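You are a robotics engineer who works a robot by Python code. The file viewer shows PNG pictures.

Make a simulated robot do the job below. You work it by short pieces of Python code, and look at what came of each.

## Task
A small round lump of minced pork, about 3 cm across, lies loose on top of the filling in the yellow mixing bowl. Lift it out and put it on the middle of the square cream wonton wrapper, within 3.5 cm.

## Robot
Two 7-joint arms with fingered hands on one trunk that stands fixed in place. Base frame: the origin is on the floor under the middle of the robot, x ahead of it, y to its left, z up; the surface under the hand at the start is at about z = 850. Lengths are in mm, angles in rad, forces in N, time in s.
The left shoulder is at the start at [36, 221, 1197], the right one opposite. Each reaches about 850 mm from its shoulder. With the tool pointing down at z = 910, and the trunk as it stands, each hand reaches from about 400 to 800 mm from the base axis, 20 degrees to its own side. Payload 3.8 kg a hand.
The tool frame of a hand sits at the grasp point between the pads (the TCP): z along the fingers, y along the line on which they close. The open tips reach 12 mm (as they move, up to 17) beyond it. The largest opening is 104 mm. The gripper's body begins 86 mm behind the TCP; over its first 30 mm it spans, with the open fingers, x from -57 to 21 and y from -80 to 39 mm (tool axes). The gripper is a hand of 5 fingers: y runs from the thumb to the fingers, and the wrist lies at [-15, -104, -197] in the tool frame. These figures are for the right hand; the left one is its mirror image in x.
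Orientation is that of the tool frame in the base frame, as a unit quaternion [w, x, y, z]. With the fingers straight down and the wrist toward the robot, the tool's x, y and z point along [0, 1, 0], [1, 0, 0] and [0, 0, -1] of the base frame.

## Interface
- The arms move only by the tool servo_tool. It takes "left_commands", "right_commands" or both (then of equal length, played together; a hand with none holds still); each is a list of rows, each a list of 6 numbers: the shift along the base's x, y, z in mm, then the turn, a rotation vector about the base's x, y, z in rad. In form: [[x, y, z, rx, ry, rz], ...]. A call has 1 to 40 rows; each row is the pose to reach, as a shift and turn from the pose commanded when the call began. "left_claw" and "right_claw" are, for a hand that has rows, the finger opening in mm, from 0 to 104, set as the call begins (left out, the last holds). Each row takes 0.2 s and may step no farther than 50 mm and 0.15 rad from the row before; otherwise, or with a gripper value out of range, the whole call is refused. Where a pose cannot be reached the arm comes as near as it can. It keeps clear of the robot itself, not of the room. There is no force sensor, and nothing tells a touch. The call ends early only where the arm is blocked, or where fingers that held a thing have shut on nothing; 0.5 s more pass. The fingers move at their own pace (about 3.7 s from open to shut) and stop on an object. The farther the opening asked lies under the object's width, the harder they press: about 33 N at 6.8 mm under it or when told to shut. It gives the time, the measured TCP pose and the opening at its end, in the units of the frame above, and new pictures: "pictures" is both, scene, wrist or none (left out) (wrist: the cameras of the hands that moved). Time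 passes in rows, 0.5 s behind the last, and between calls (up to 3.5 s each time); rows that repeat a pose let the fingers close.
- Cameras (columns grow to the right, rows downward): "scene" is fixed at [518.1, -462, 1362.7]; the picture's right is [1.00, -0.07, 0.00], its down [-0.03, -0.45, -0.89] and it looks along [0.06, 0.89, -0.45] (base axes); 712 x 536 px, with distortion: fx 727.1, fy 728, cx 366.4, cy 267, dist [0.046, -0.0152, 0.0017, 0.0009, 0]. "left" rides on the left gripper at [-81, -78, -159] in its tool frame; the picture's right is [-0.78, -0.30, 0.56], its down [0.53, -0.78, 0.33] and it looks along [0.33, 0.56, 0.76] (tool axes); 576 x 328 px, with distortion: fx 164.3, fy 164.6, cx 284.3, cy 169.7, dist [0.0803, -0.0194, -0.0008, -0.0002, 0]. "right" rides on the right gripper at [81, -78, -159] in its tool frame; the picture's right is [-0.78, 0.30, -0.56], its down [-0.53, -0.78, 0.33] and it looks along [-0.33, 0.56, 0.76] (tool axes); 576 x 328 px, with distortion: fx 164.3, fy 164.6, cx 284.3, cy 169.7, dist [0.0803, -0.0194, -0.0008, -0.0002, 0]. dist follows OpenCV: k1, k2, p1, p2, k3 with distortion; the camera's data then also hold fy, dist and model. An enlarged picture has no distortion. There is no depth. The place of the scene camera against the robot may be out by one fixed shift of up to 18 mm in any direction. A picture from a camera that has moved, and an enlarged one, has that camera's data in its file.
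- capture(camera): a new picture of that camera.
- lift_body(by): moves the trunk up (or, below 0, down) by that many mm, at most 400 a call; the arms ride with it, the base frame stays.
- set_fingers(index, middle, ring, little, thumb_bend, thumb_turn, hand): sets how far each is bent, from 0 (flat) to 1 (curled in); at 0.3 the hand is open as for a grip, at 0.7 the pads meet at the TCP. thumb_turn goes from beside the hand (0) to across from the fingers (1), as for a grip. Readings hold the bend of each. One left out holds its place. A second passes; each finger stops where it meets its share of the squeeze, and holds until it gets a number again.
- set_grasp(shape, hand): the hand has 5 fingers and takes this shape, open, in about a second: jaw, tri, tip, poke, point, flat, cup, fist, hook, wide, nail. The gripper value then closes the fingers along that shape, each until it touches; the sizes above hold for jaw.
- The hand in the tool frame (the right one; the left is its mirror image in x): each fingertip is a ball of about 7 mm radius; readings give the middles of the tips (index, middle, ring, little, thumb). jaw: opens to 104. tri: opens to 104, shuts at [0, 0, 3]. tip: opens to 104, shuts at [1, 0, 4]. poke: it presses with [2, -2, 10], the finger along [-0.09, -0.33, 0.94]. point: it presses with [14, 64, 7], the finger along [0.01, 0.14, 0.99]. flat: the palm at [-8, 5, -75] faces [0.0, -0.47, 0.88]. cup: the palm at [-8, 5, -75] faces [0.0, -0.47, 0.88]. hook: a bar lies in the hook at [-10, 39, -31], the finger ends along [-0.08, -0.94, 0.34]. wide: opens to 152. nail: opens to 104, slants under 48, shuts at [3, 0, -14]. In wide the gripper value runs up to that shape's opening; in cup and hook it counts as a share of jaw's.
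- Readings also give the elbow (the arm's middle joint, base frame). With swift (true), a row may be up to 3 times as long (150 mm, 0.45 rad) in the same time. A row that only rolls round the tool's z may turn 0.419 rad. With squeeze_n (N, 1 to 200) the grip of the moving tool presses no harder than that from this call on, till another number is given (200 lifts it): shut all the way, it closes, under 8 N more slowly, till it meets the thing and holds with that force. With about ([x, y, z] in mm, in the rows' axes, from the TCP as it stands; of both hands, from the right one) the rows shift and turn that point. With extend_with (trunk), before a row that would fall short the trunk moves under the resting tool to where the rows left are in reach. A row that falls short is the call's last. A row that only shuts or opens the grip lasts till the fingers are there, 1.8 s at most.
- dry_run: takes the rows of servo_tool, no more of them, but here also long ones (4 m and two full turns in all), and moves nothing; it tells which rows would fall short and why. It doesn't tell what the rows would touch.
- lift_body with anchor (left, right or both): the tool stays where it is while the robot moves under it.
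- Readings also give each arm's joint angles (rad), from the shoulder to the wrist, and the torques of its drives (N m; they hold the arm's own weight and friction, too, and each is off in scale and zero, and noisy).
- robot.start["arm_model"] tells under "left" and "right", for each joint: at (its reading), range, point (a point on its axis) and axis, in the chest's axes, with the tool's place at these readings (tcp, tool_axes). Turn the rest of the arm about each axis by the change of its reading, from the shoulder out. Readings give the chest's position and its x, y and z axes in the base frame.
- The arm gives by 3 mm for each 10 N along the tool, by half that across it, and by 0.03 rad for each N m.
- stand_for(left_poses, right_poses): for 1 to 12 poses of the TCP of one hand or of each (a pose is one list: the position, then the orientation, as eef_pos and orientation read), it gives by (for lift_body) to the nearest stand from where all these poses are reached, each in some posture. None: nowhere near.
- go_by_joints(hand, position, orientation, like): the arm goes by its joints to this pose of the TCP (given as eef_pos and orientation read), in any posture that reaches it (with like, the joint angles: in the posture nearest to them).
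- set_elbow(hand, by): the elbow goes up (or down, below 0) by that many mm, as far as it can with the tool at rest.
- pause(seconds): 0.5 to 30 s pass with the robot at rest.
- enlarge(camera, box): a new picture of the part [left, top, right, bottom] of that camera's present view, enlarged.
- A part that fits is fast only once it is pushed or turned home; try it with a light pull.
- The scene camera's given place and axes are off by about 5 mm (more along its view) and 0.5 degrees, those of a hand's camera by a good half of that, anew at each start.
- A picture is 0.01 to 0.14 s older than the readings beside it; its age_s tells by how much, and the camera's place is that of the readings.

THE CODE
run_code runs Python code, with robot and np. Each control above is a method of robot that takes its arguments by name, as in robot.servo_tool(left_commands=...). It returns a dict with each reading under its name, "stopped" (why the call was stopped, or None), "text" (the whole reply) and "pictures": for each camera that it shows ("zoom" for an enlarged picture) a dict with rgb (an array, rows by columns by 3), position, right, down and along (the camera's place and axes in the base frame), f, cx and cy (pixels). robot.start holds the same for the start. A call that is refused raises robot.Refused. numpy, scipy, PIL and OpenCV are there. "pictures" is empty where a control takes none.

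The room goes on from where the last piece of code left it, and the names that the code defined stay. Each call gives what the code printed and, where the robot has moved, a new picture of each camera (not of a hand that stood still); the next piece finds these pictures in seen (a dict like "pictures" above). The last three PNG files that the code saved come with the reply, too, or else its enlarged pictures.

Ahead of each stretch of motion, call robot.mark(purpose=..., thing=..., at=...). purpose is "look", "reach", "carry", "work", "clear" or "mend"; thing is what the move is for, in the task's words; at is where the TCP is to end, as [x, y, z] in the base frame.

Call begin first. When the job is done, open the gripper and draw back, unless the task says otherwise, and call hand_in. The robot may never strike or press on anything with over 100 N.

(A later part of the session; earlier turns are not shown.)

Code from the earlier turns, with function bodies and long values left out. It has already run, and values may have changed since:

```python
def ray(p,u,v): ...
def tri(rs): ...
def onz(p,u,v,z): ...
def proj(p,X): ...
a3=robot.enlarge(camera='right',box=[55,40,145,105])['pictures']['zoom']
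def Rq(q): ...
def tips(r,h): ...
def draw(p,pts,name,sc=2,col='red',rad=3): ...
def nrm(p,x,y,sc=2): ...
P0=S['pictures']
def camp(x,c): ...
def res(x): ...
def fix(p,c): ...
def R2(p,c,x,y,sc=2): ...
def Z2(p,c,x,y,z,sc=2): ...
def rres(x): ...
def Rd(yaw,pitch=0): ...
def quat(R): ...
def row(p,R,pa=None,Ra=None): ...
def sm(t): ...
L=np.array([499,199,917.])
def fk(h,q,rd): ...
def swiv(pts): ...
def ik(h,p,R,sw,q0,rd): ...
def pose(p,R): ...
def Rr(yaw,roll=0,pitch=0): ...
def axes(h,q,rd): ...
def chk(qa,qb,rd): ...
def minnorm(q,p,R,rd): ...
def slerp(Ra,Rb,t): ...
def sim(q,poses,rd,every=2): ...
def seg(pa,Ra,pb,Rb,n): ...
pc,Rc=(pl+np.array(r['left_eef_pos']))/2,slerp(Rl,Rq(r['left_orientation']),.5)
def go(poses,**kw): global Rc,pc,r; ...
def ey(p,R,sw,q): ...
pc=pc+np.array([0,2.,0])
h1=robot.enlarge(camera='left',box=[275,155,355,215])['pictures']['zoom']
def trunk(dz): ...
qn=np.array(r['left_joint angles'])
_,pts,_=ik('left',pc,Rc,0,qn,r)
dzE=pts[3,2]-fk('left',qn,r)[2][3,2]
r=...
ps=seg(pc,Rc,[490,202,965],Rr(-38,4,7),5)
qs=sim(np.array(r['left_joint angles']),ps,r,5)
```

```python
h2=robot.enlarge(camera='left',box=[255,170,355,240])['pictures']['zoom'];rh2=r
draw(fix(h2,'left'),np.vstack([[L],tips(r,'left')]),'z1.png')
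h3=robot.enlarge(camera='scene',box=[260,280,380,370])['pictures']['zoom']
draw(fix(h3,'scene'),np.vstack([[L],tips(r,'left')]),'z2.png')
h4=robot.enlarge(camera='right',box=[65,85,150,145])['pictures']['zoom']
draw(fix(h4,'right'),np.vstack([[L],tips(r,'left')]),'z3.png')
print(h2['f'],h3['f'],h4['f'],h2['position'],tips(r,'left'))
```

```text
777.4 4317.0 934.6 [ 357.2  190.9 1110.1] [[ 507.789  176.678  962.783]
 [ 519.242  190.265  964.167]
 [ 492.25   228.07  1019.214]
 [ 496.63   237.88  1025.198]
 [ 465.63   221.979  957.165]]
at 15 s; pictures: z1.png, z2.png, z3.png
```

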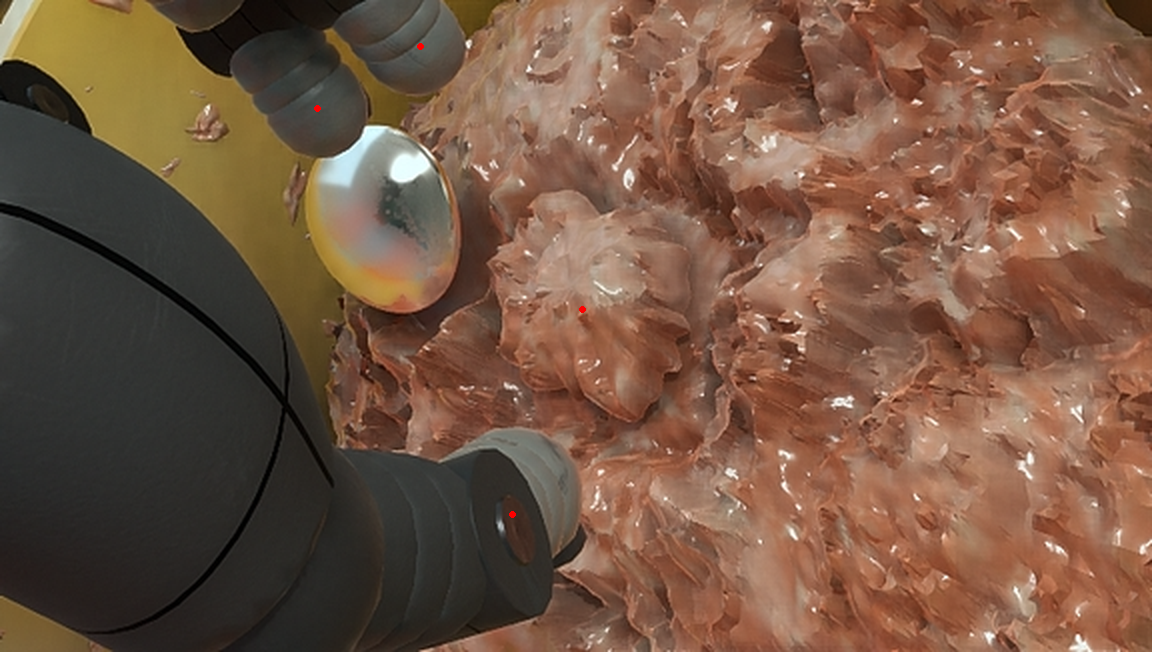

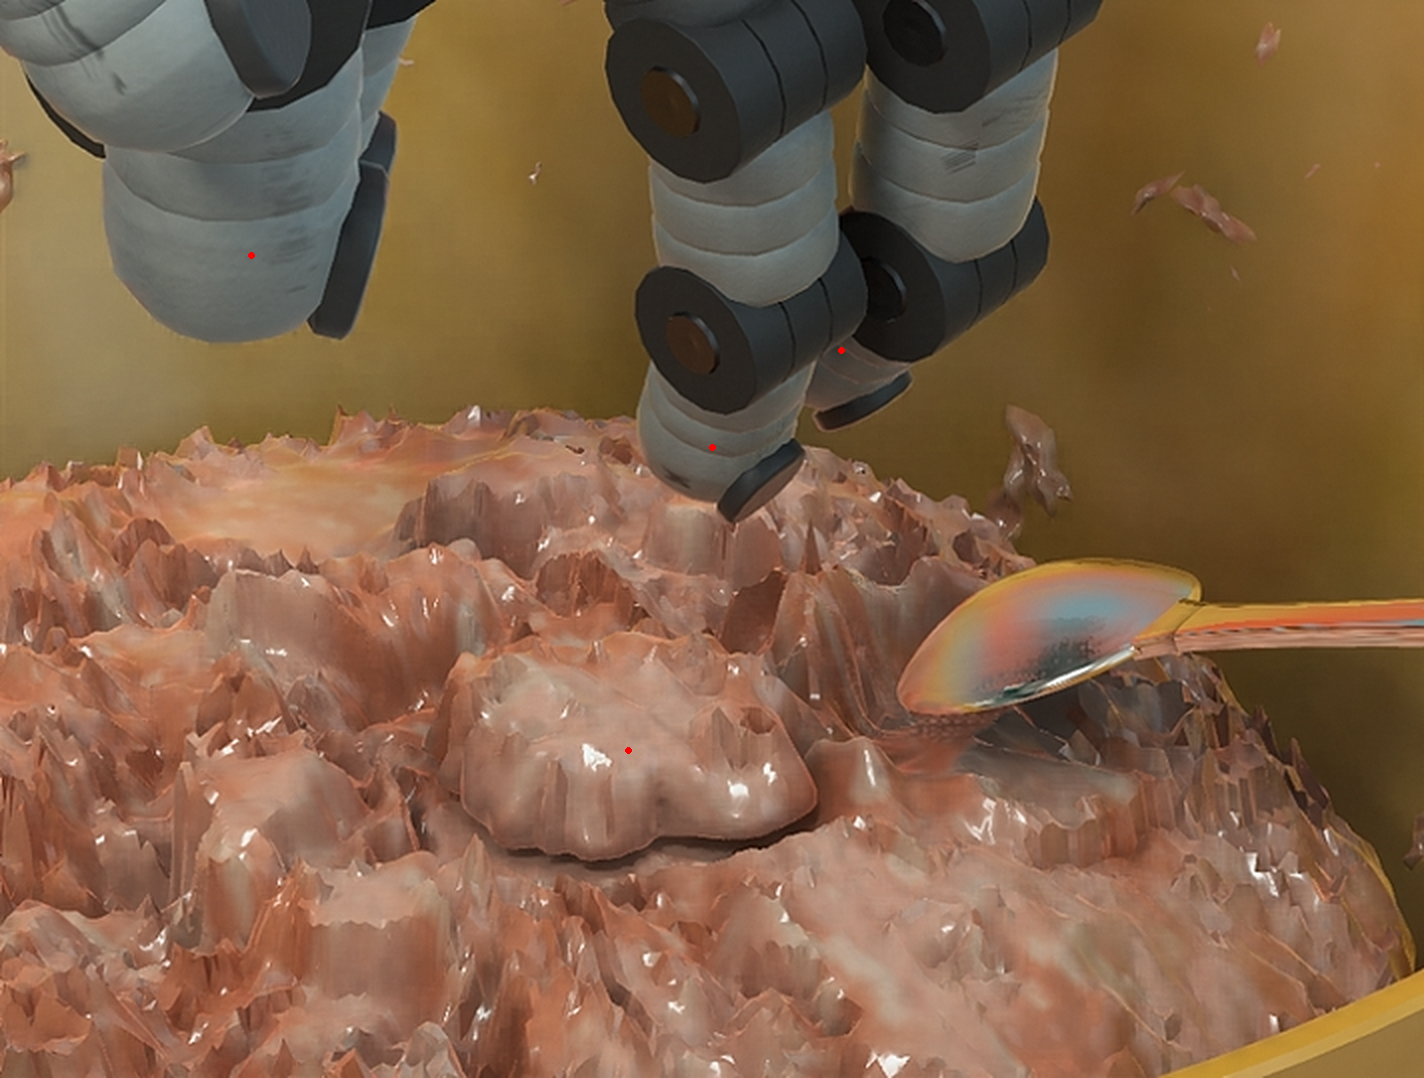

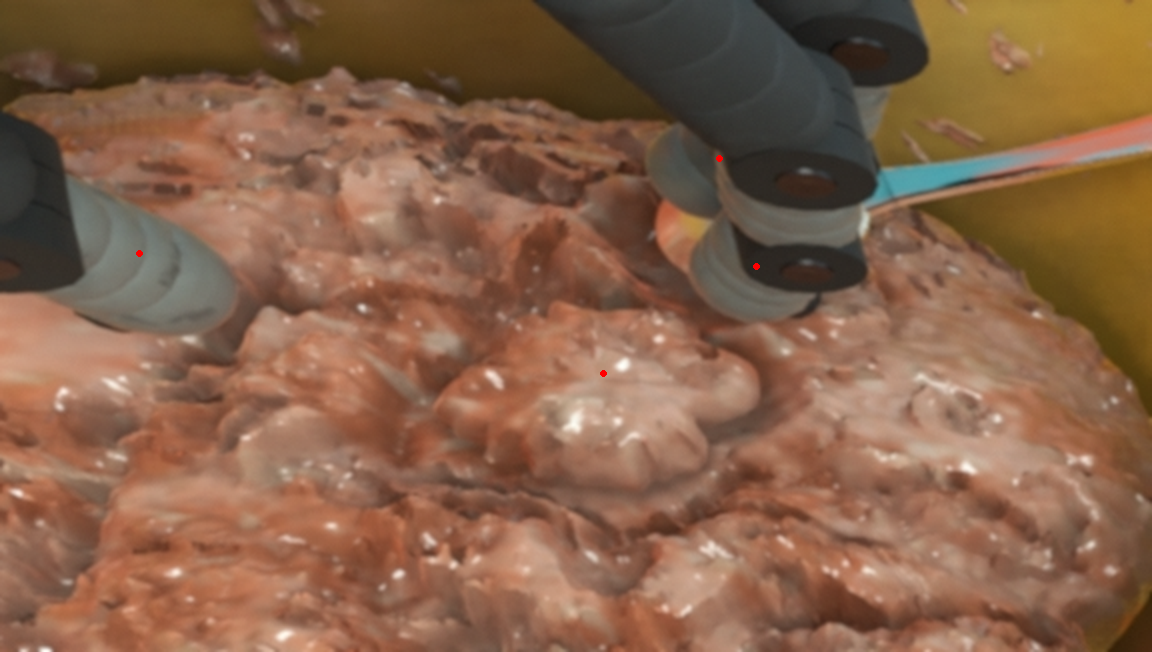

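```python
pl,Rl=np.array(r['left_eef_pos']),Rq(r['left_orientation'])
for n,rs in(('index',[R2(h4,'right',742,268),R2(h2,'left',417,45),R2(h3,'scene',705,435)]),('middle',[R2(h4,'right',697,168),R2(h2,'left',317,107)]),('thumb',[R2(h4,'right',180,280),R2(h2,'left',515,497)])):
    X,e=tri(rs);print(n,X,e,(X-pl)@Rl)
print(tri([R2(h4,'right',600,395),R2(h2,'left',592,303),R2(h3,'scene',622,748)]))
print('lobe',tri([R2(h4,'right',440,408),R2(h2,'left',635,418),R2(h1,'left',515,497),R2(a3,'right',288,364)]))
print('notch',tri([R2(h4,'right',700,424),R2(h2,'left',605,215),R2(h3,'scene',660,815),R2(a3,'right',645,432)]))
out=np.array([Z2(h2,'left',*uv,916) for uv in[(490,262),(530,205),(570,190),(605,213),(640,213),(688,250),(690,330),(680,370),(640,420),(605,410),(570,388),(535,390),(502,350)]]);print(out[:,:2].tolist())
for yaw in(-60,-66,-75):
    t=(out-[499,198,916])@Rd(yaw);print(yaw,t[:,:2].round().tolist())
```

```text
index [506.6 177.  964. ] [0.8, 0.5, 0.5] [-9.891 28.918  2.928]
middle [514.7 189.7 967.6] [0.7, 0.7] [ 5.31  27.993  0.11 ]
thumb [467.  219.8 954.5] [1.3, 1.3] [ -0.461 -29.323   5.979]
(array([497.1, 197.4, 917.6]), [1.8, 0.4, 1.5])
lobe (array([480.9, 208.1, 919.3]), [1.2, 0.6, 0.2, 0.8])
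notch (array([500.8, 184.8, 918.6]), [1.6, 0.7, 1.3, 0.4])
[[520.0, 199.3], [517.7, 188.4], [511.8, 183.5], [503.8, 184.5], [498.0, 182.3], [487.5, 184.3], [481.6, 194.4], [480.3, 200.0], [482.6, 208.8], [488.6, 210.1], [495.7, 209.9], [501.2, 212.8], [510.1, 210.2]]
-60 [[19.0, 9.0], [11.0, 18.0], [4.0, 19.0], [-3.0, 14.0], [-9.0, 13.0], [-17.0, 6.0], [-17.0, -6.0], [-15.0, -11.0], [-9.0, -18.0], [-3.0, -16.0], [3.0, -12.0], [9.0, -12.0], [16.0, -5.0]]
-66 [[20.0, 7.0], [13.0, 16.0], [6.0, 18.0], [-1.0, 14.0], [-7.0, 14.0], [-16.0, 8.0], [-17.0, -4.0], [-16.0, -9.0], [-11.0, -17.0], [-5.0, -15.0], [2.0, -12.0], [8.0, -13.0], [15.0, -7.0]]
-75 [[21.0, 4.0], [16.0, 14.0], [9.0, 17.0], [1.0, 14.0], [-5.0, 15.0], [-15.0, 10.0], [-18.0, -1.0], [-18.0, -7.0], [-13.0, -15.0], [-7.0, -14.0], [-0.0, -12.0], [6.0, -14.0], [14.0, -9.0]]
at 15 s; pictures: none, as the robot has not moved
```

```python
def lin(pa,Ra,pb,Rb,fr): return [(pa+(np.array(pb)-pa)*f,slerp(Ra,Rb,f)) for f in fr]
robot.mark(purpose='reach',thing='lump of minced pork',at=[498.5,197.5,923.])
r=robot.set_elbow(hand='left',by=-14);print(r['stopped'],r['left_elbow'],r['left_joint angles'],r['left_eef_pos'])
RG=Rr(-66,3)
ps=lin(pc,Rc,[498.8,197.2,942],RG,[.22,.51,.8,1]);qs=sim(np.array(r['left_joint angles']),ps,r,4)
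if not r['stopped'] and r['left_elbow'][1]<265: go(ps,left_claw=49)
```

```text
None [87.1, 243.9, 1022.0] [0.171, 0.061, 0.138, 1.89, 0.518, -1.433, -0.717] [491.2, 203.3, 965.2]
   [499. 197. 942.] [ 0.38  0.19  0.04  1.57  0.75 -1.61 -1.09] elbow y 277.0 wrist y 295.0 sw 10.0
time_s: 17.0
left_eef_pos: [499.5, 198.2, 941.7]
left_orientation: [-0.005, 0.978, 0.208, 0.021]
left_finger_gap: 48.3
left_shape: tri
left_bend: [0.51, 0.51, 0.95, 0.96, 0.52, 1.0]
left_fingertips: [[-9.0, 30.7, 3.8], [7.7, 31.9, 4.2], [25.3, -6.7, -55.0], [36.1, -8.5, -60.6], [0.3, -32.0, 2.7]]
left_joint angles: [0.386, 0.281, -0.047, 1.559, 0.845, -1.555, -1.028]
left_joint torques: [12.59, 3.46, 2.29, 6.92, 0.6, 0.24, -0.05]
left_elbow: [144.4, 298.1, 1054.5]
left joints allow a turn about the tool's z of: [2.269, -1.745]
trunk travel left (down, up): [-378.0, 78.0]
chest position: [-24.3, -0.2, 1308.2]
chest axes: [[0.9998, 0.0001, -0.0177], [-0.0001, 1.0, -0.0002], [0.0177, 0.0002, 0.9998]]
swivel 17.039892871901916
at 17 s; pictures: scene, left
```

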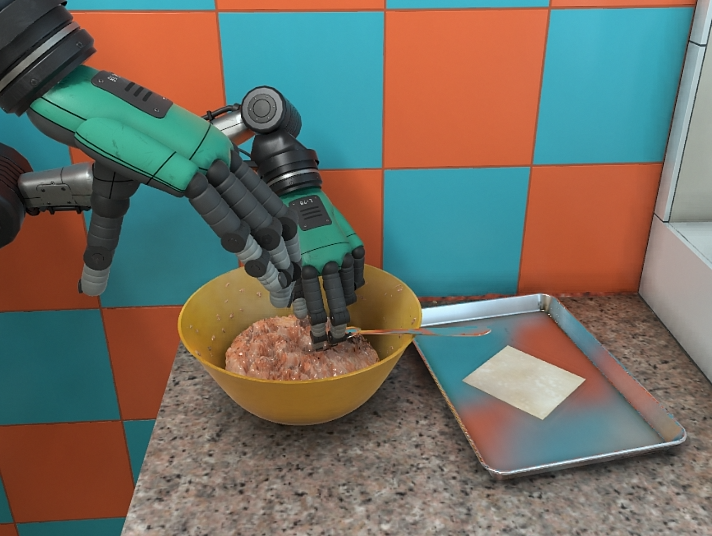

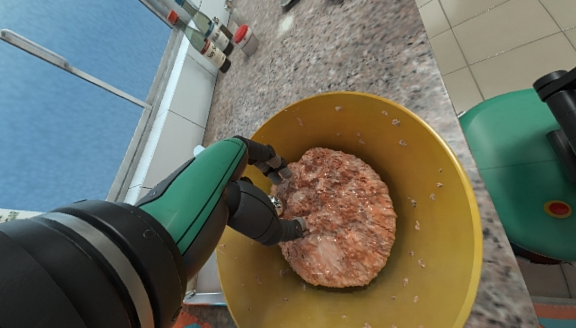

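```python
def look3(extra=[]):
    global k1,k2,k3
    pts=np.vstack([tips(r,'left')[[0,1,4]]]+list(extra))
    k1=robot.enlarge(camera='left',box=[245,160,355,245])['pictures']['zoom'];draw(fix(k1,'left'),pts,'z1.png')
    k2=robot.enlarge(camera='scene',box=[260,285,380,375])['pictures']['zoom'];draw(fix(k2,'scene'),pts,'z2.png')
    k3=robot.enlarge(camera='right',box=[65,85,150,145])['pictures']['zoom'];draw(fix(k3,'right'),pts,'z3.png')
L=np.array([498.5,197.5,917.5])
look3([L,tips(r,'left')[[0,1,4]]-[0,0,19]])
```

```text
at 17 s; pictures: z1.png, z2.png, z3.png
```

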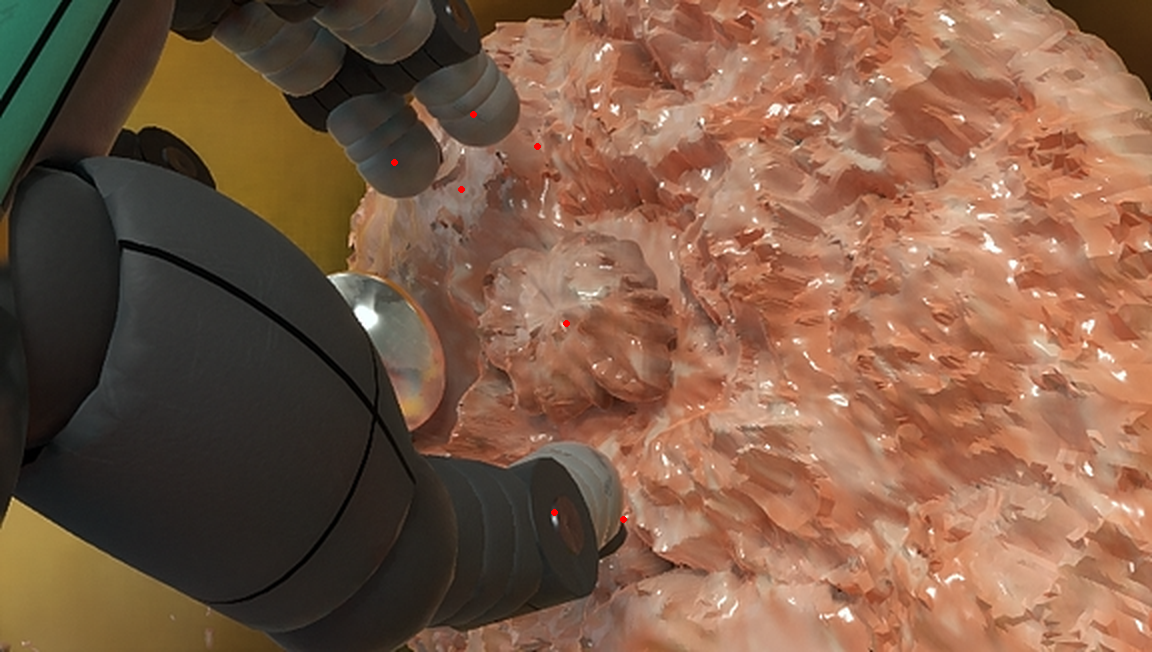

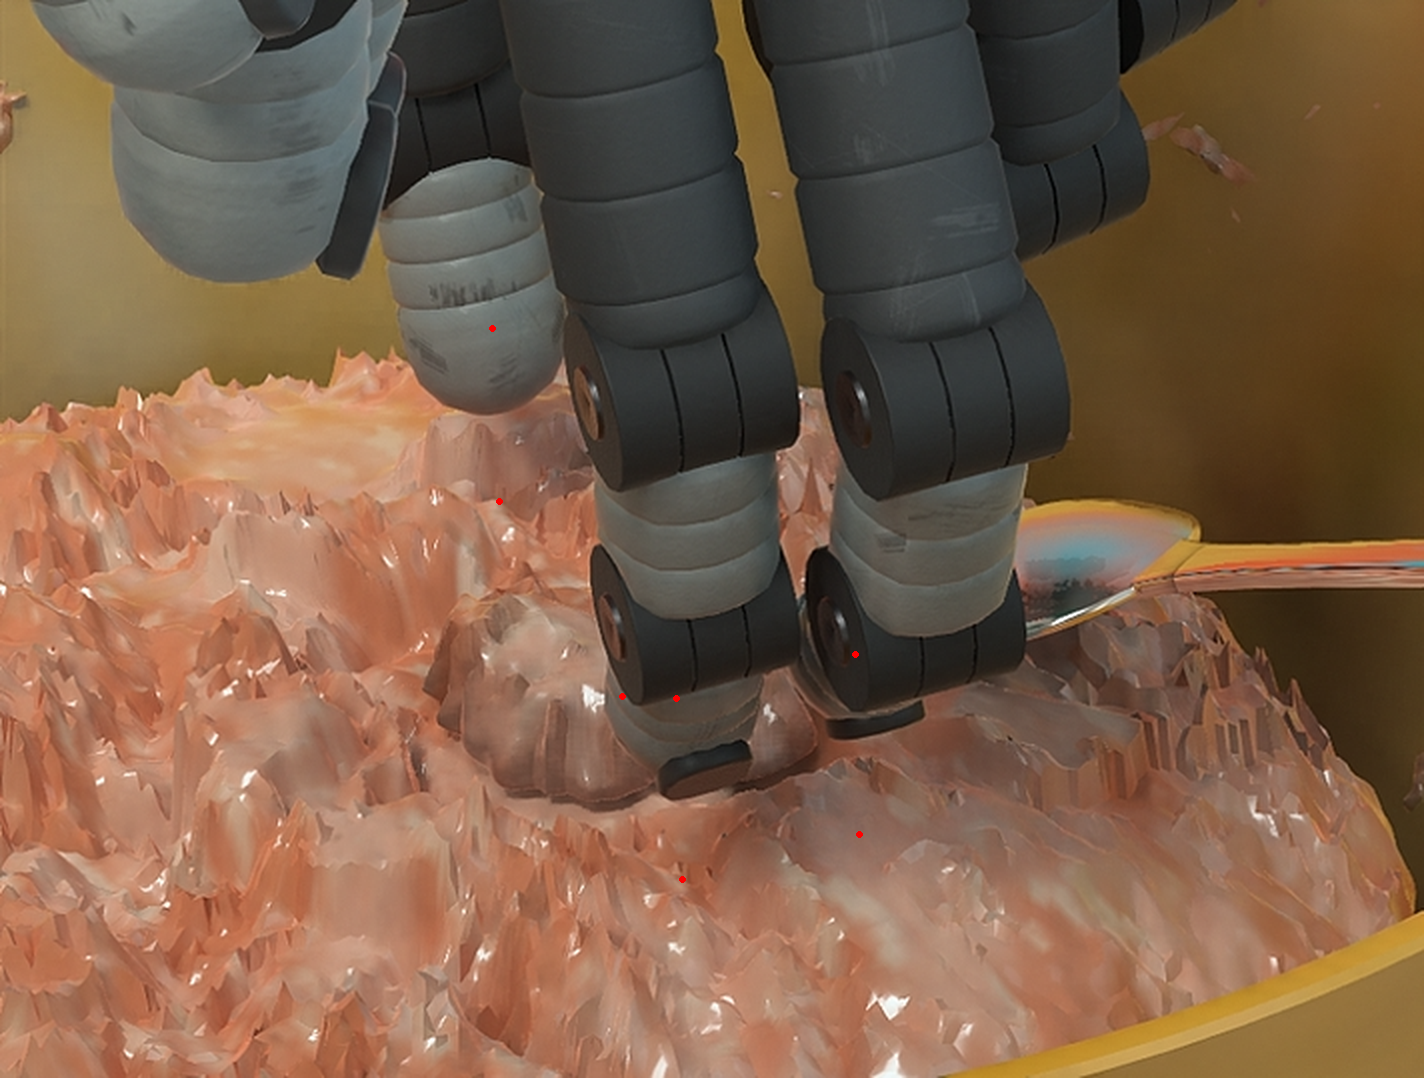

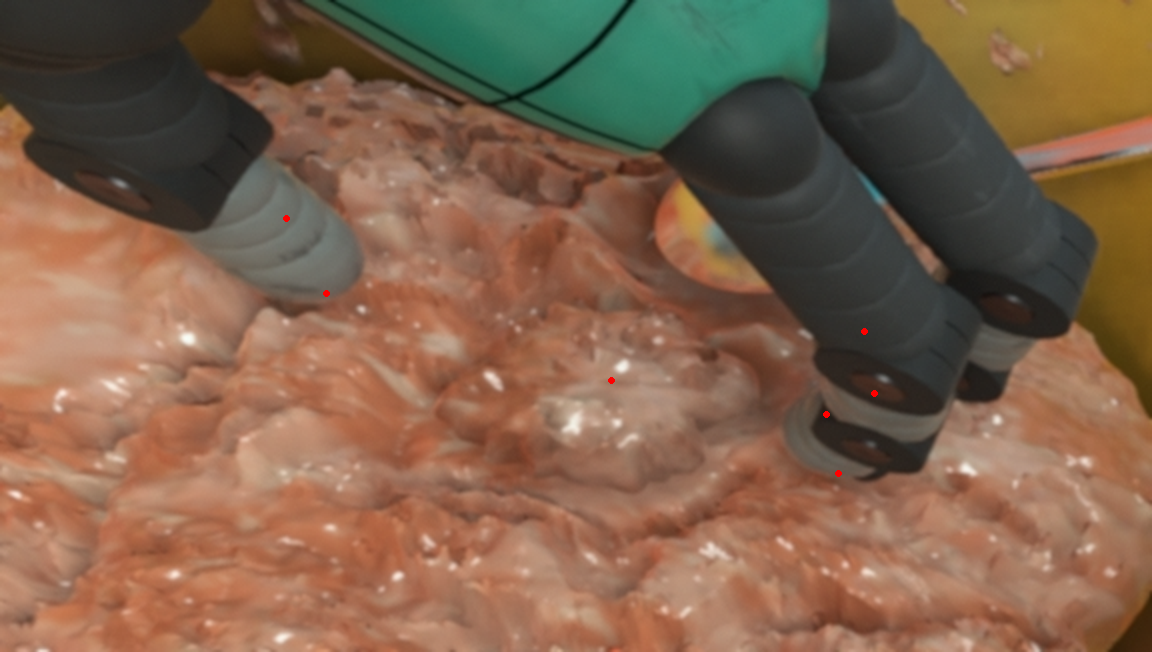

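```python
robot.mark(purpose='reach',thing='lump of minced pork',at=[497.,197.5,923.5])
go(lin(pc,Rc,[496.5,196.6,923.8],RG,[.62,1]))
look3()
```

```text
time_s: 17.9
left_eef_pos: [495.9, 195.4, 925.6]
left_orientation: [-0.003, 0.978, 0.207, 0.023]
left_finger_gap: 48.0
left_shape: tri
left_bend: [0.51, 0.51, 0.95, 0.96, 0.52, 1.0]
left_fingertips: [[-9.0, 30.7, 3.8], [7.4, 30.7, 3.5], [25.3, -6.7, -55.0], [36.1, -8.5, -60.6], [0.2, -33.1, 2.9]]
left_joint angles: [0.36, 0.278, -0.051, 1.543, 0.845, -1.518, -1.056]
left_joint torques: [9.61, 3.23, 2.06, 5.32, 0.19, 0.02, -0.07]
left_elbow: [136.5, 297.8, 1052.4]
left joints allow a turn about the tool's z of: [2.269, -1.745]
trunk travel left (down, up): [-378.0, 78.0]
chest position: [-24.7, 0.4, 1307.8]
chest axes: [[0.9999, 0.0, -0.017], [0.0, 1.0, 0.0002], [0.017, -0.0002, 0.9999]]
swivel 17.29568682583875
at 18 s; pictures: scene, left, z1.png, z2.png, z3.png
```

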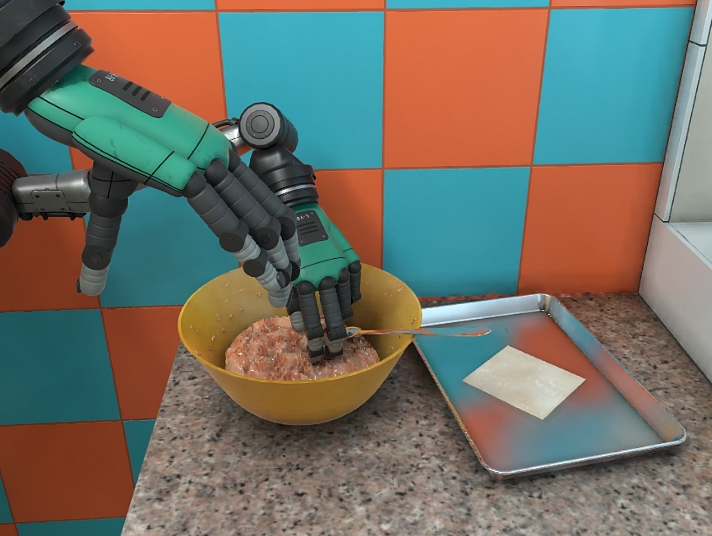

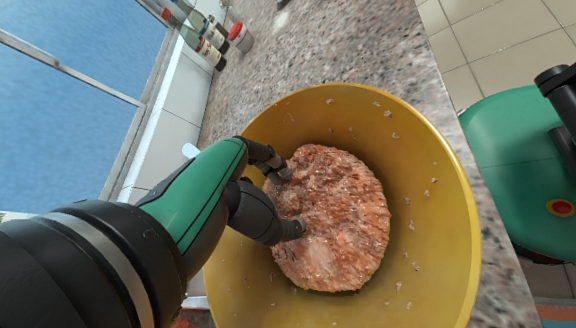

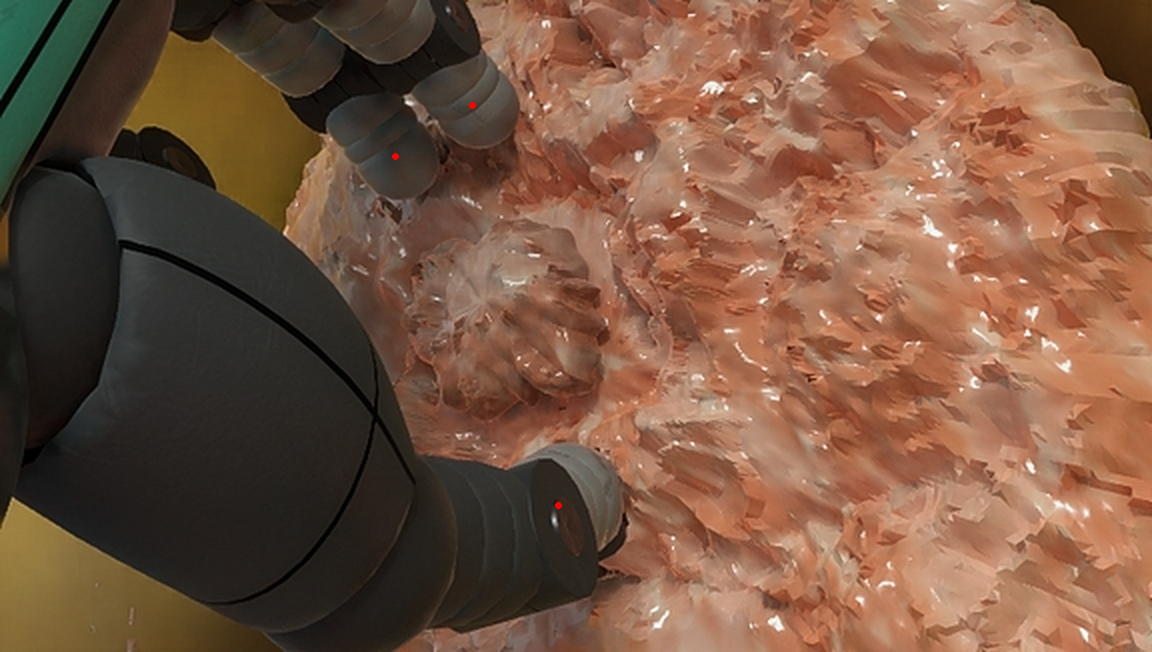

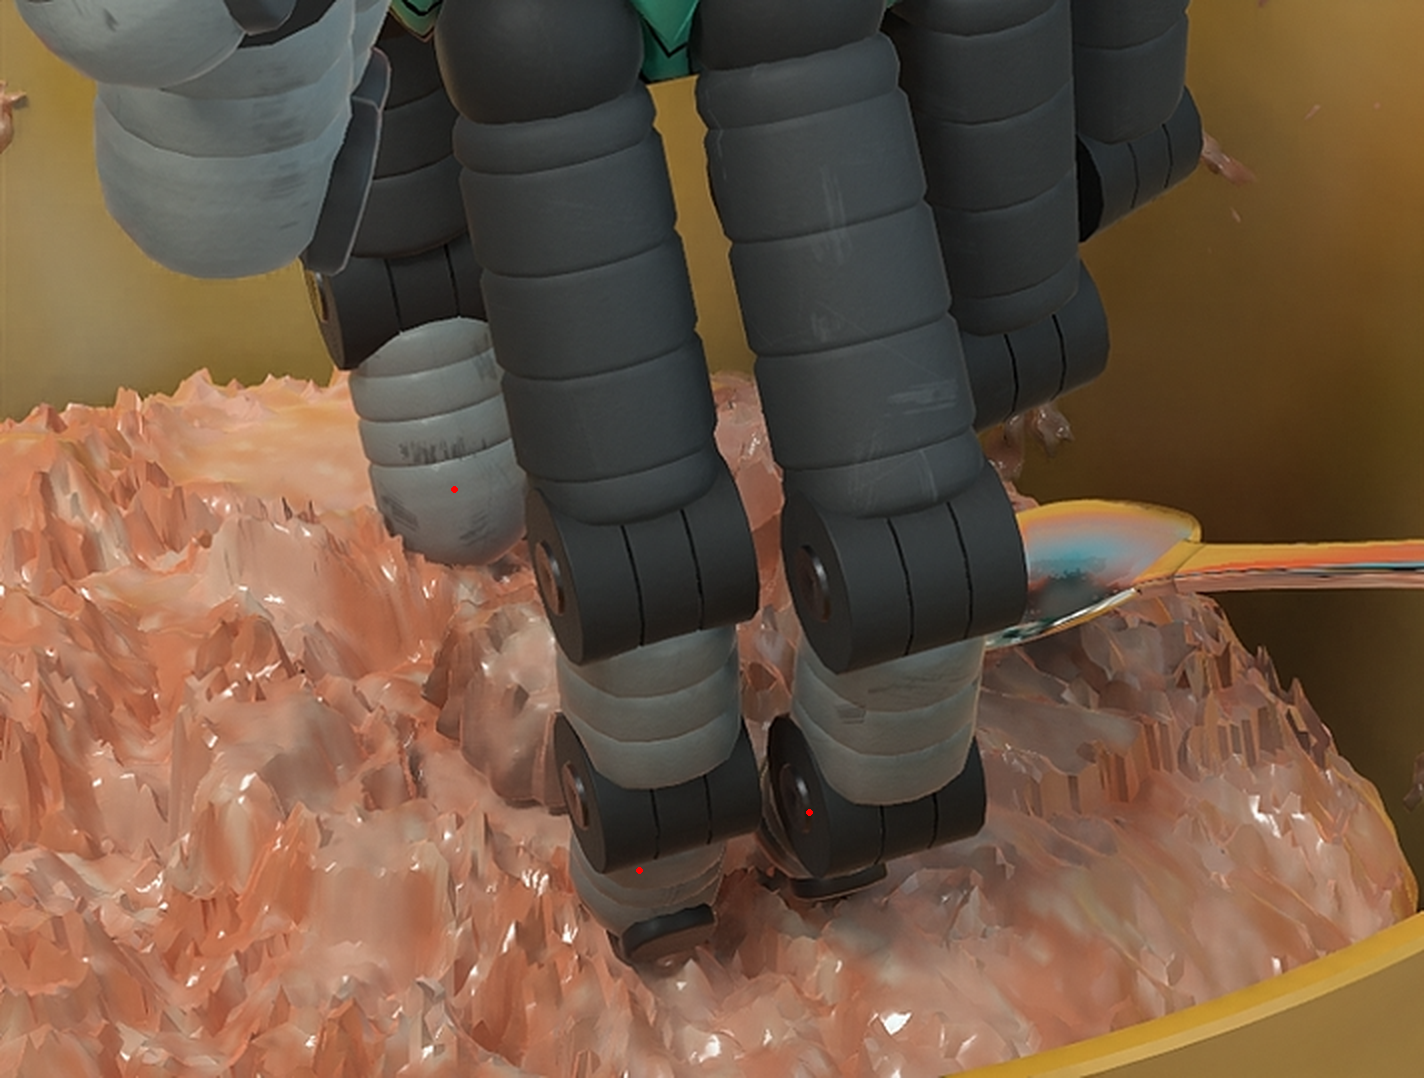

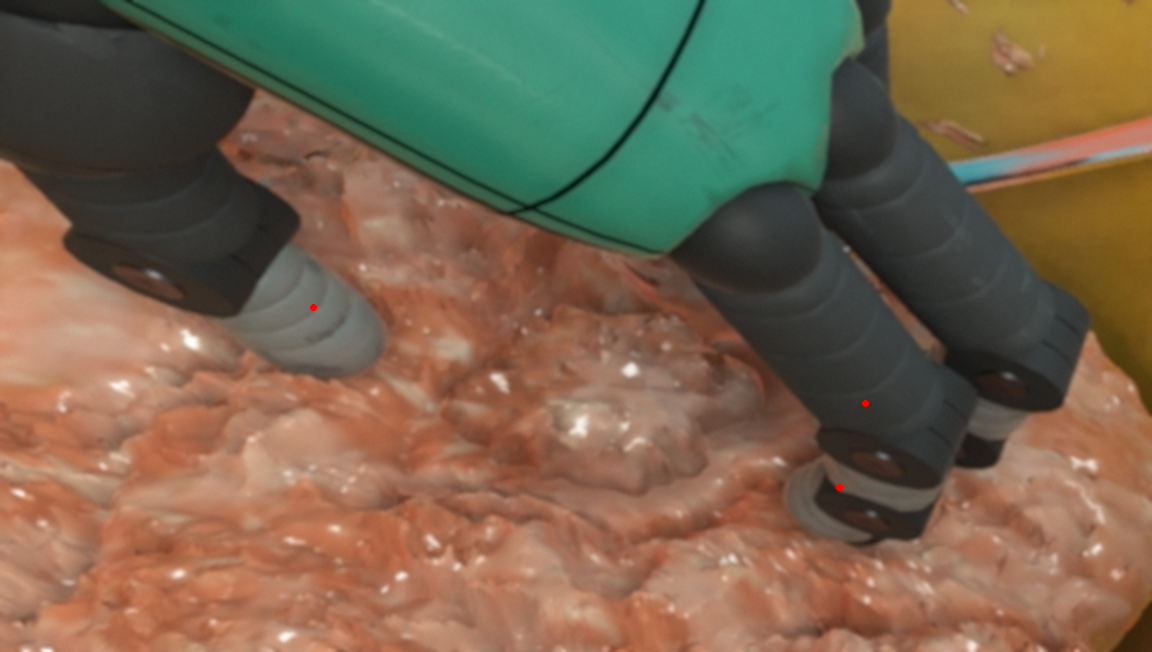

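```python
go([(pc,Rc)],left_claw=0,squeeze_n=6)
look3()
```

```text
time_s: 20.8
left_eef_pos: [495.9, 194.9, 924.8]
left_orientation: [-0.002, 0.978, 0.207, 0.024]
left_finger_gap: 7.0
left_shape: tri
left_bend: [0.66, 0.68, 0.97, 0.98, 0.67, 1.0]
left_fingertips: [[-9.1, 10.9, 4.1], [9.2, 9.7, 4.1], [25.3, -6.8, -57.6], [35.0, -7.8, -65.2], [-0.8, -7.6, 1.8]]
left_joint angles: [0.36, 0.276, -0.052, 1.541, 0.845, -1.517, -1.056]
left_joint torques: [10.4, 4.08, 2.81, 5.23, -0.2, -0.15, -0.08]
left_elbow: [136.1, 301.1, 1056.3]
left joints allow a turn about the tool's z of: [2.269, -1.745]
trunk travel left (down, up): [-378.0, 78.0]
chest position: [-24.2, 0.1, 1307.7]
chest axes: [[0.9998, -0.0001, -0.0174], [0.0001, 1.0, 0.0004], [0.0174, -0.0004, 0.9998]]
swivel 17.228367146624056
at 21 s; pictures: scene, left, z1.png, z2.png, z3.png
```

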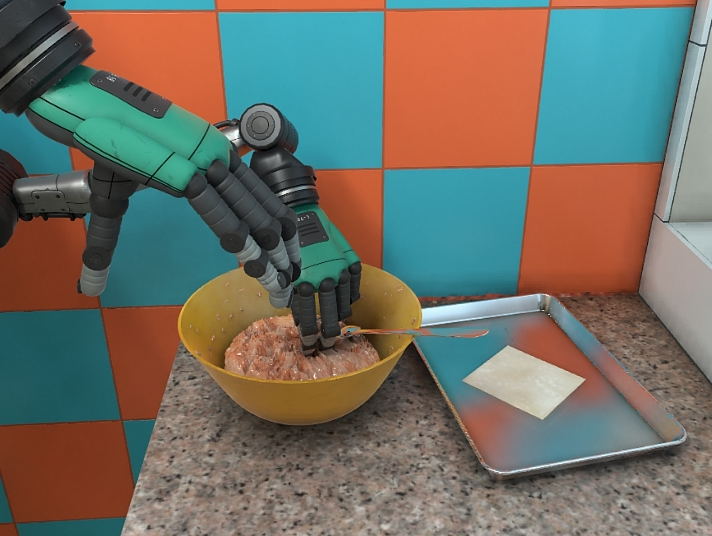

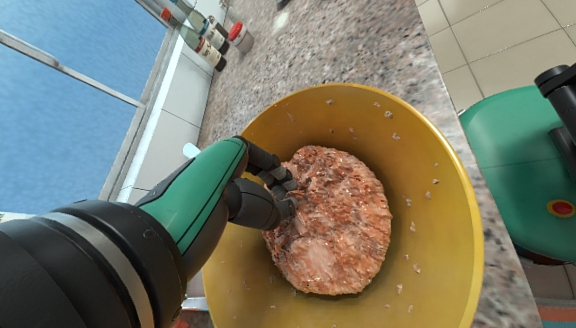

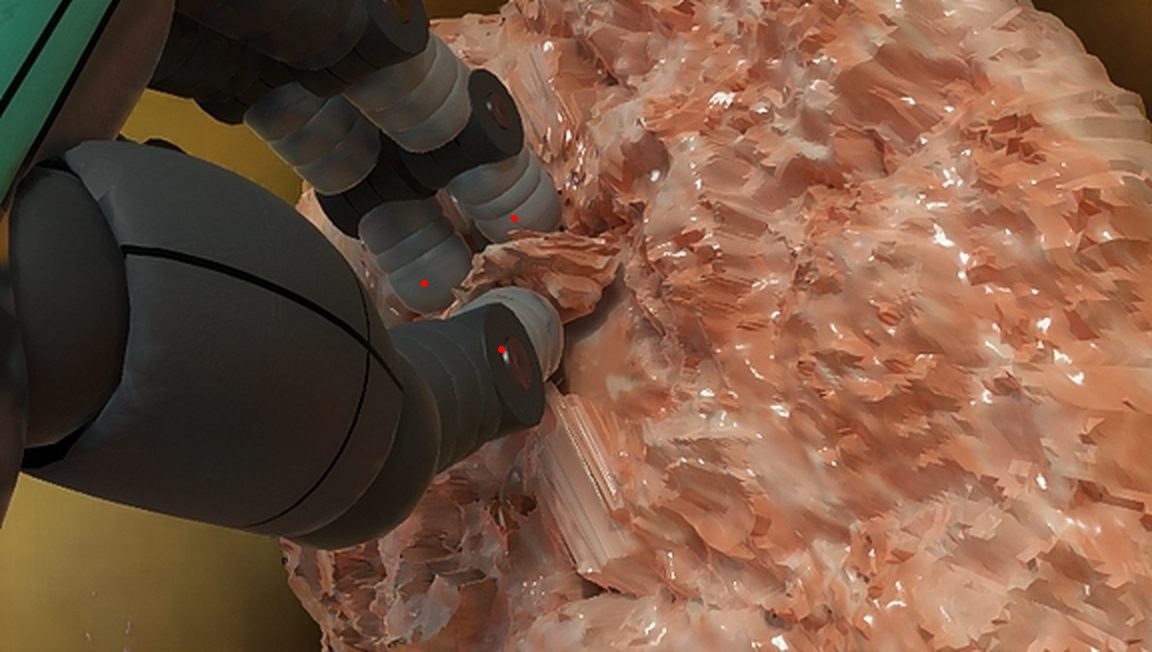

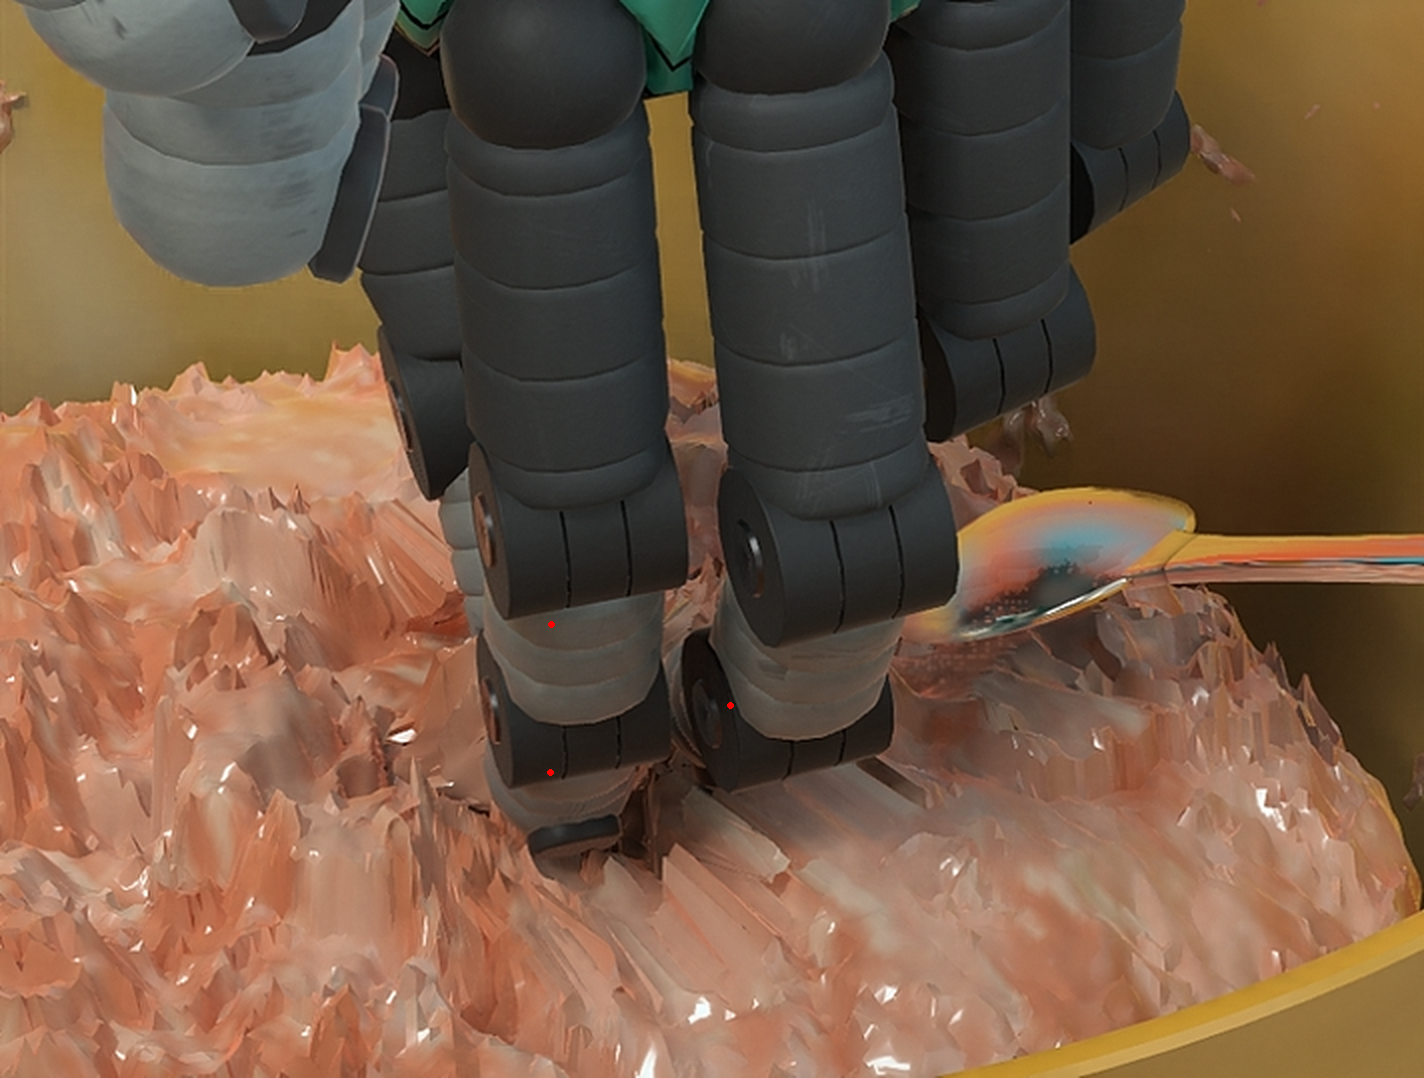

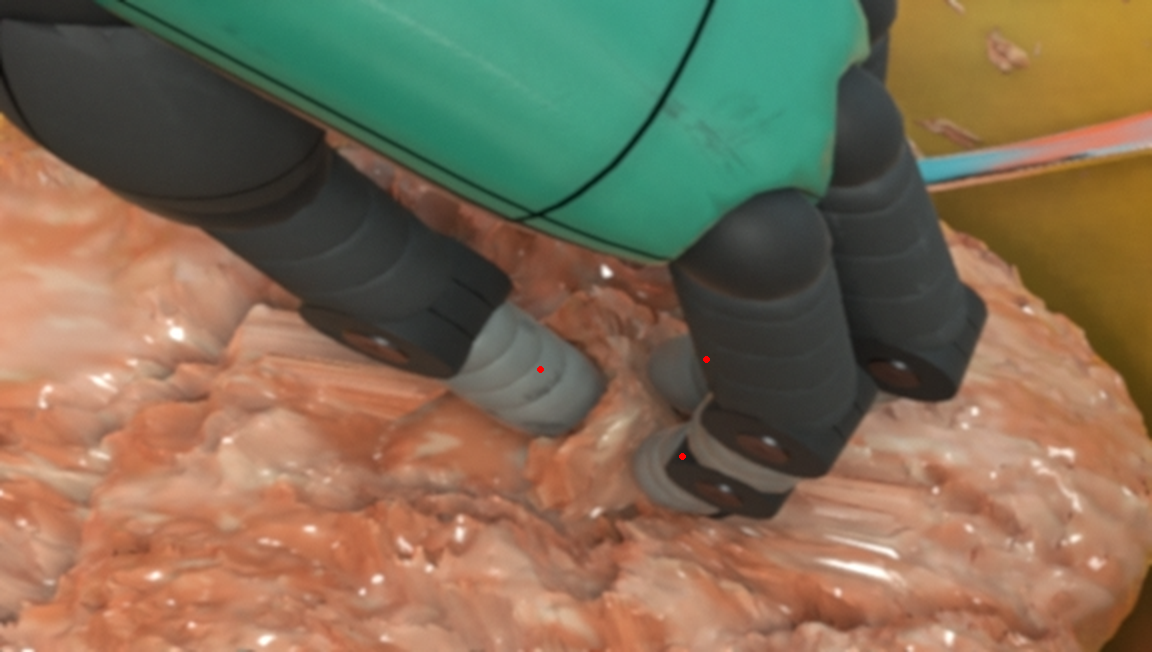

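```python
pg=pc.copy()
ps=[(pg+[dx,dy,dz],Rr(yw,ro,pi)) for dx,dy,dz,yw,ro,pi in[(0,0,3,-66,3,0),(0,0,10,-66,3,0),(0,0,21,-63,3,1),(1,0,36,-57,3,2),(6,0,52,-50,2,4),(14,1,65,-43,2,5),(20,1,70,-39,2,6)]]
sim(np.array(r['left_joint angles']),ps,r,1)
robot.mark(purpose='carry',thing='lump of minced pork',at=[739.,207.,866.])
go(ps,squeeze_n=2.5)
def lookat(P,sz=45):
    global k1,k2,k3
    k1=robot.enlarge(camera='left',box=[245,160,355,245])['pictures']['zoom'];draw(k1,[],'z1.png')
    u,v=proj(fix(P0['scene'],'scene'),P)[0];k2=robot.enlarge(camera='scene',box=[int(u-sz*1.6),int(v-sz*1.2),int(u+sz*1.6),int(v+sz*1.2)])['pictures']['zoom'];draw(k2,[],'z2.png')
    u,v=proj(fix(robot.capture(camera='right')['pictures']['right'],'right'),P)[0];k3=robot.enlarge(camera='right',box=[int(max(0,u-sz*1.2)),int(max(0,v-sz*.7)),int(u+sz*1.2),int(v+sz*.7)])['pictures']['zoom'];draw(k3,[],'z3.png')
lookat(pc-[0,0,30],55)
```

```text
[496. 197. 927.] [ 0.36  0.28 -0.05  1.55  0.84 -1.52 -1.05] elbow y 300.0 wrist y 294.0 sw 17.0
   [496. 197. 934.] [ 0.36  0.28 -0.05  1.57  0.84 -1.53 -1.04] elbow y 301.0 wrist y 294.0 sw 17.0
   [496. 197. 945.] [ 0.35  0.28 -0.03  1.61  0.83 -1.53 -0.98] elbow y 300.0 wrist y 295.0 sw 17.0
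   [498. 197. 960.] [ 0.32  0.26 -0.01  1.68  0.79 -1.52 -0.87] elbow y 297.0 wrist y 292.0 sw 15.0
   [502. 197. 976.] [ 0.31  0.24  0.02  1.74  0.74 -1.5  -0.76] elbow y 291.0 wrist y 292.0 sw 13.0
   [510. 198. 989.] [ 0.31  0.21  0.03  1.78  0.67 -1.48 -0.65] elbow y 284.0 wrist y 286.0 sw 12.0
   [516. 198. 994.] [ 0.31  0.2   0.04  1.8   0.62 -1.45 -0.59] elbow y 280.0 wrist y 282.0 sw 11.0
time_s: 22.7
left_eef_pos: [516.4, 198.5, 994.8]
left_orientation: [0.041, 0.901, 0.43, 0.035]
left_finger_gap: 4.6
left_shape: tri
left_bend: [0.68, 0.7, 0.98, 0.99, 0.68, 1.0]
left_fingertips: [[-8.9, 9.9, 4.5], [8.9, 7.2, 3.1], [24.9, -6.6, -60.6], [35.5, -6.6, -65.7], [-1.9, -8.7, 3.0]]
left_joint angles: [0.314, 0.227, 0.021, 1.787, 0.651, -1.445, -0.572]
left_joint torques: [12.37, 2.68, 1.8, 6.48, 0.43, 0.65, -0.01]
left_elbow: [124.7, 288.7, 1043.3]
left joints allow a turn about the tool's z of: [2.793, -1.571]
trunk travel left (down, up): [-378.0, 78.0]
chest position: [-25.3, 0.8, 1308.2]
chest axes: [[0.9998, 0.0, -0.0176], [0.0, 1.0, 0.0002], [0.0176, -0.0001, 0.9998]]
swivel 12.620377498105373
at 23 s; pictures: scene, left, z1.png, z2.png, z3.png
```

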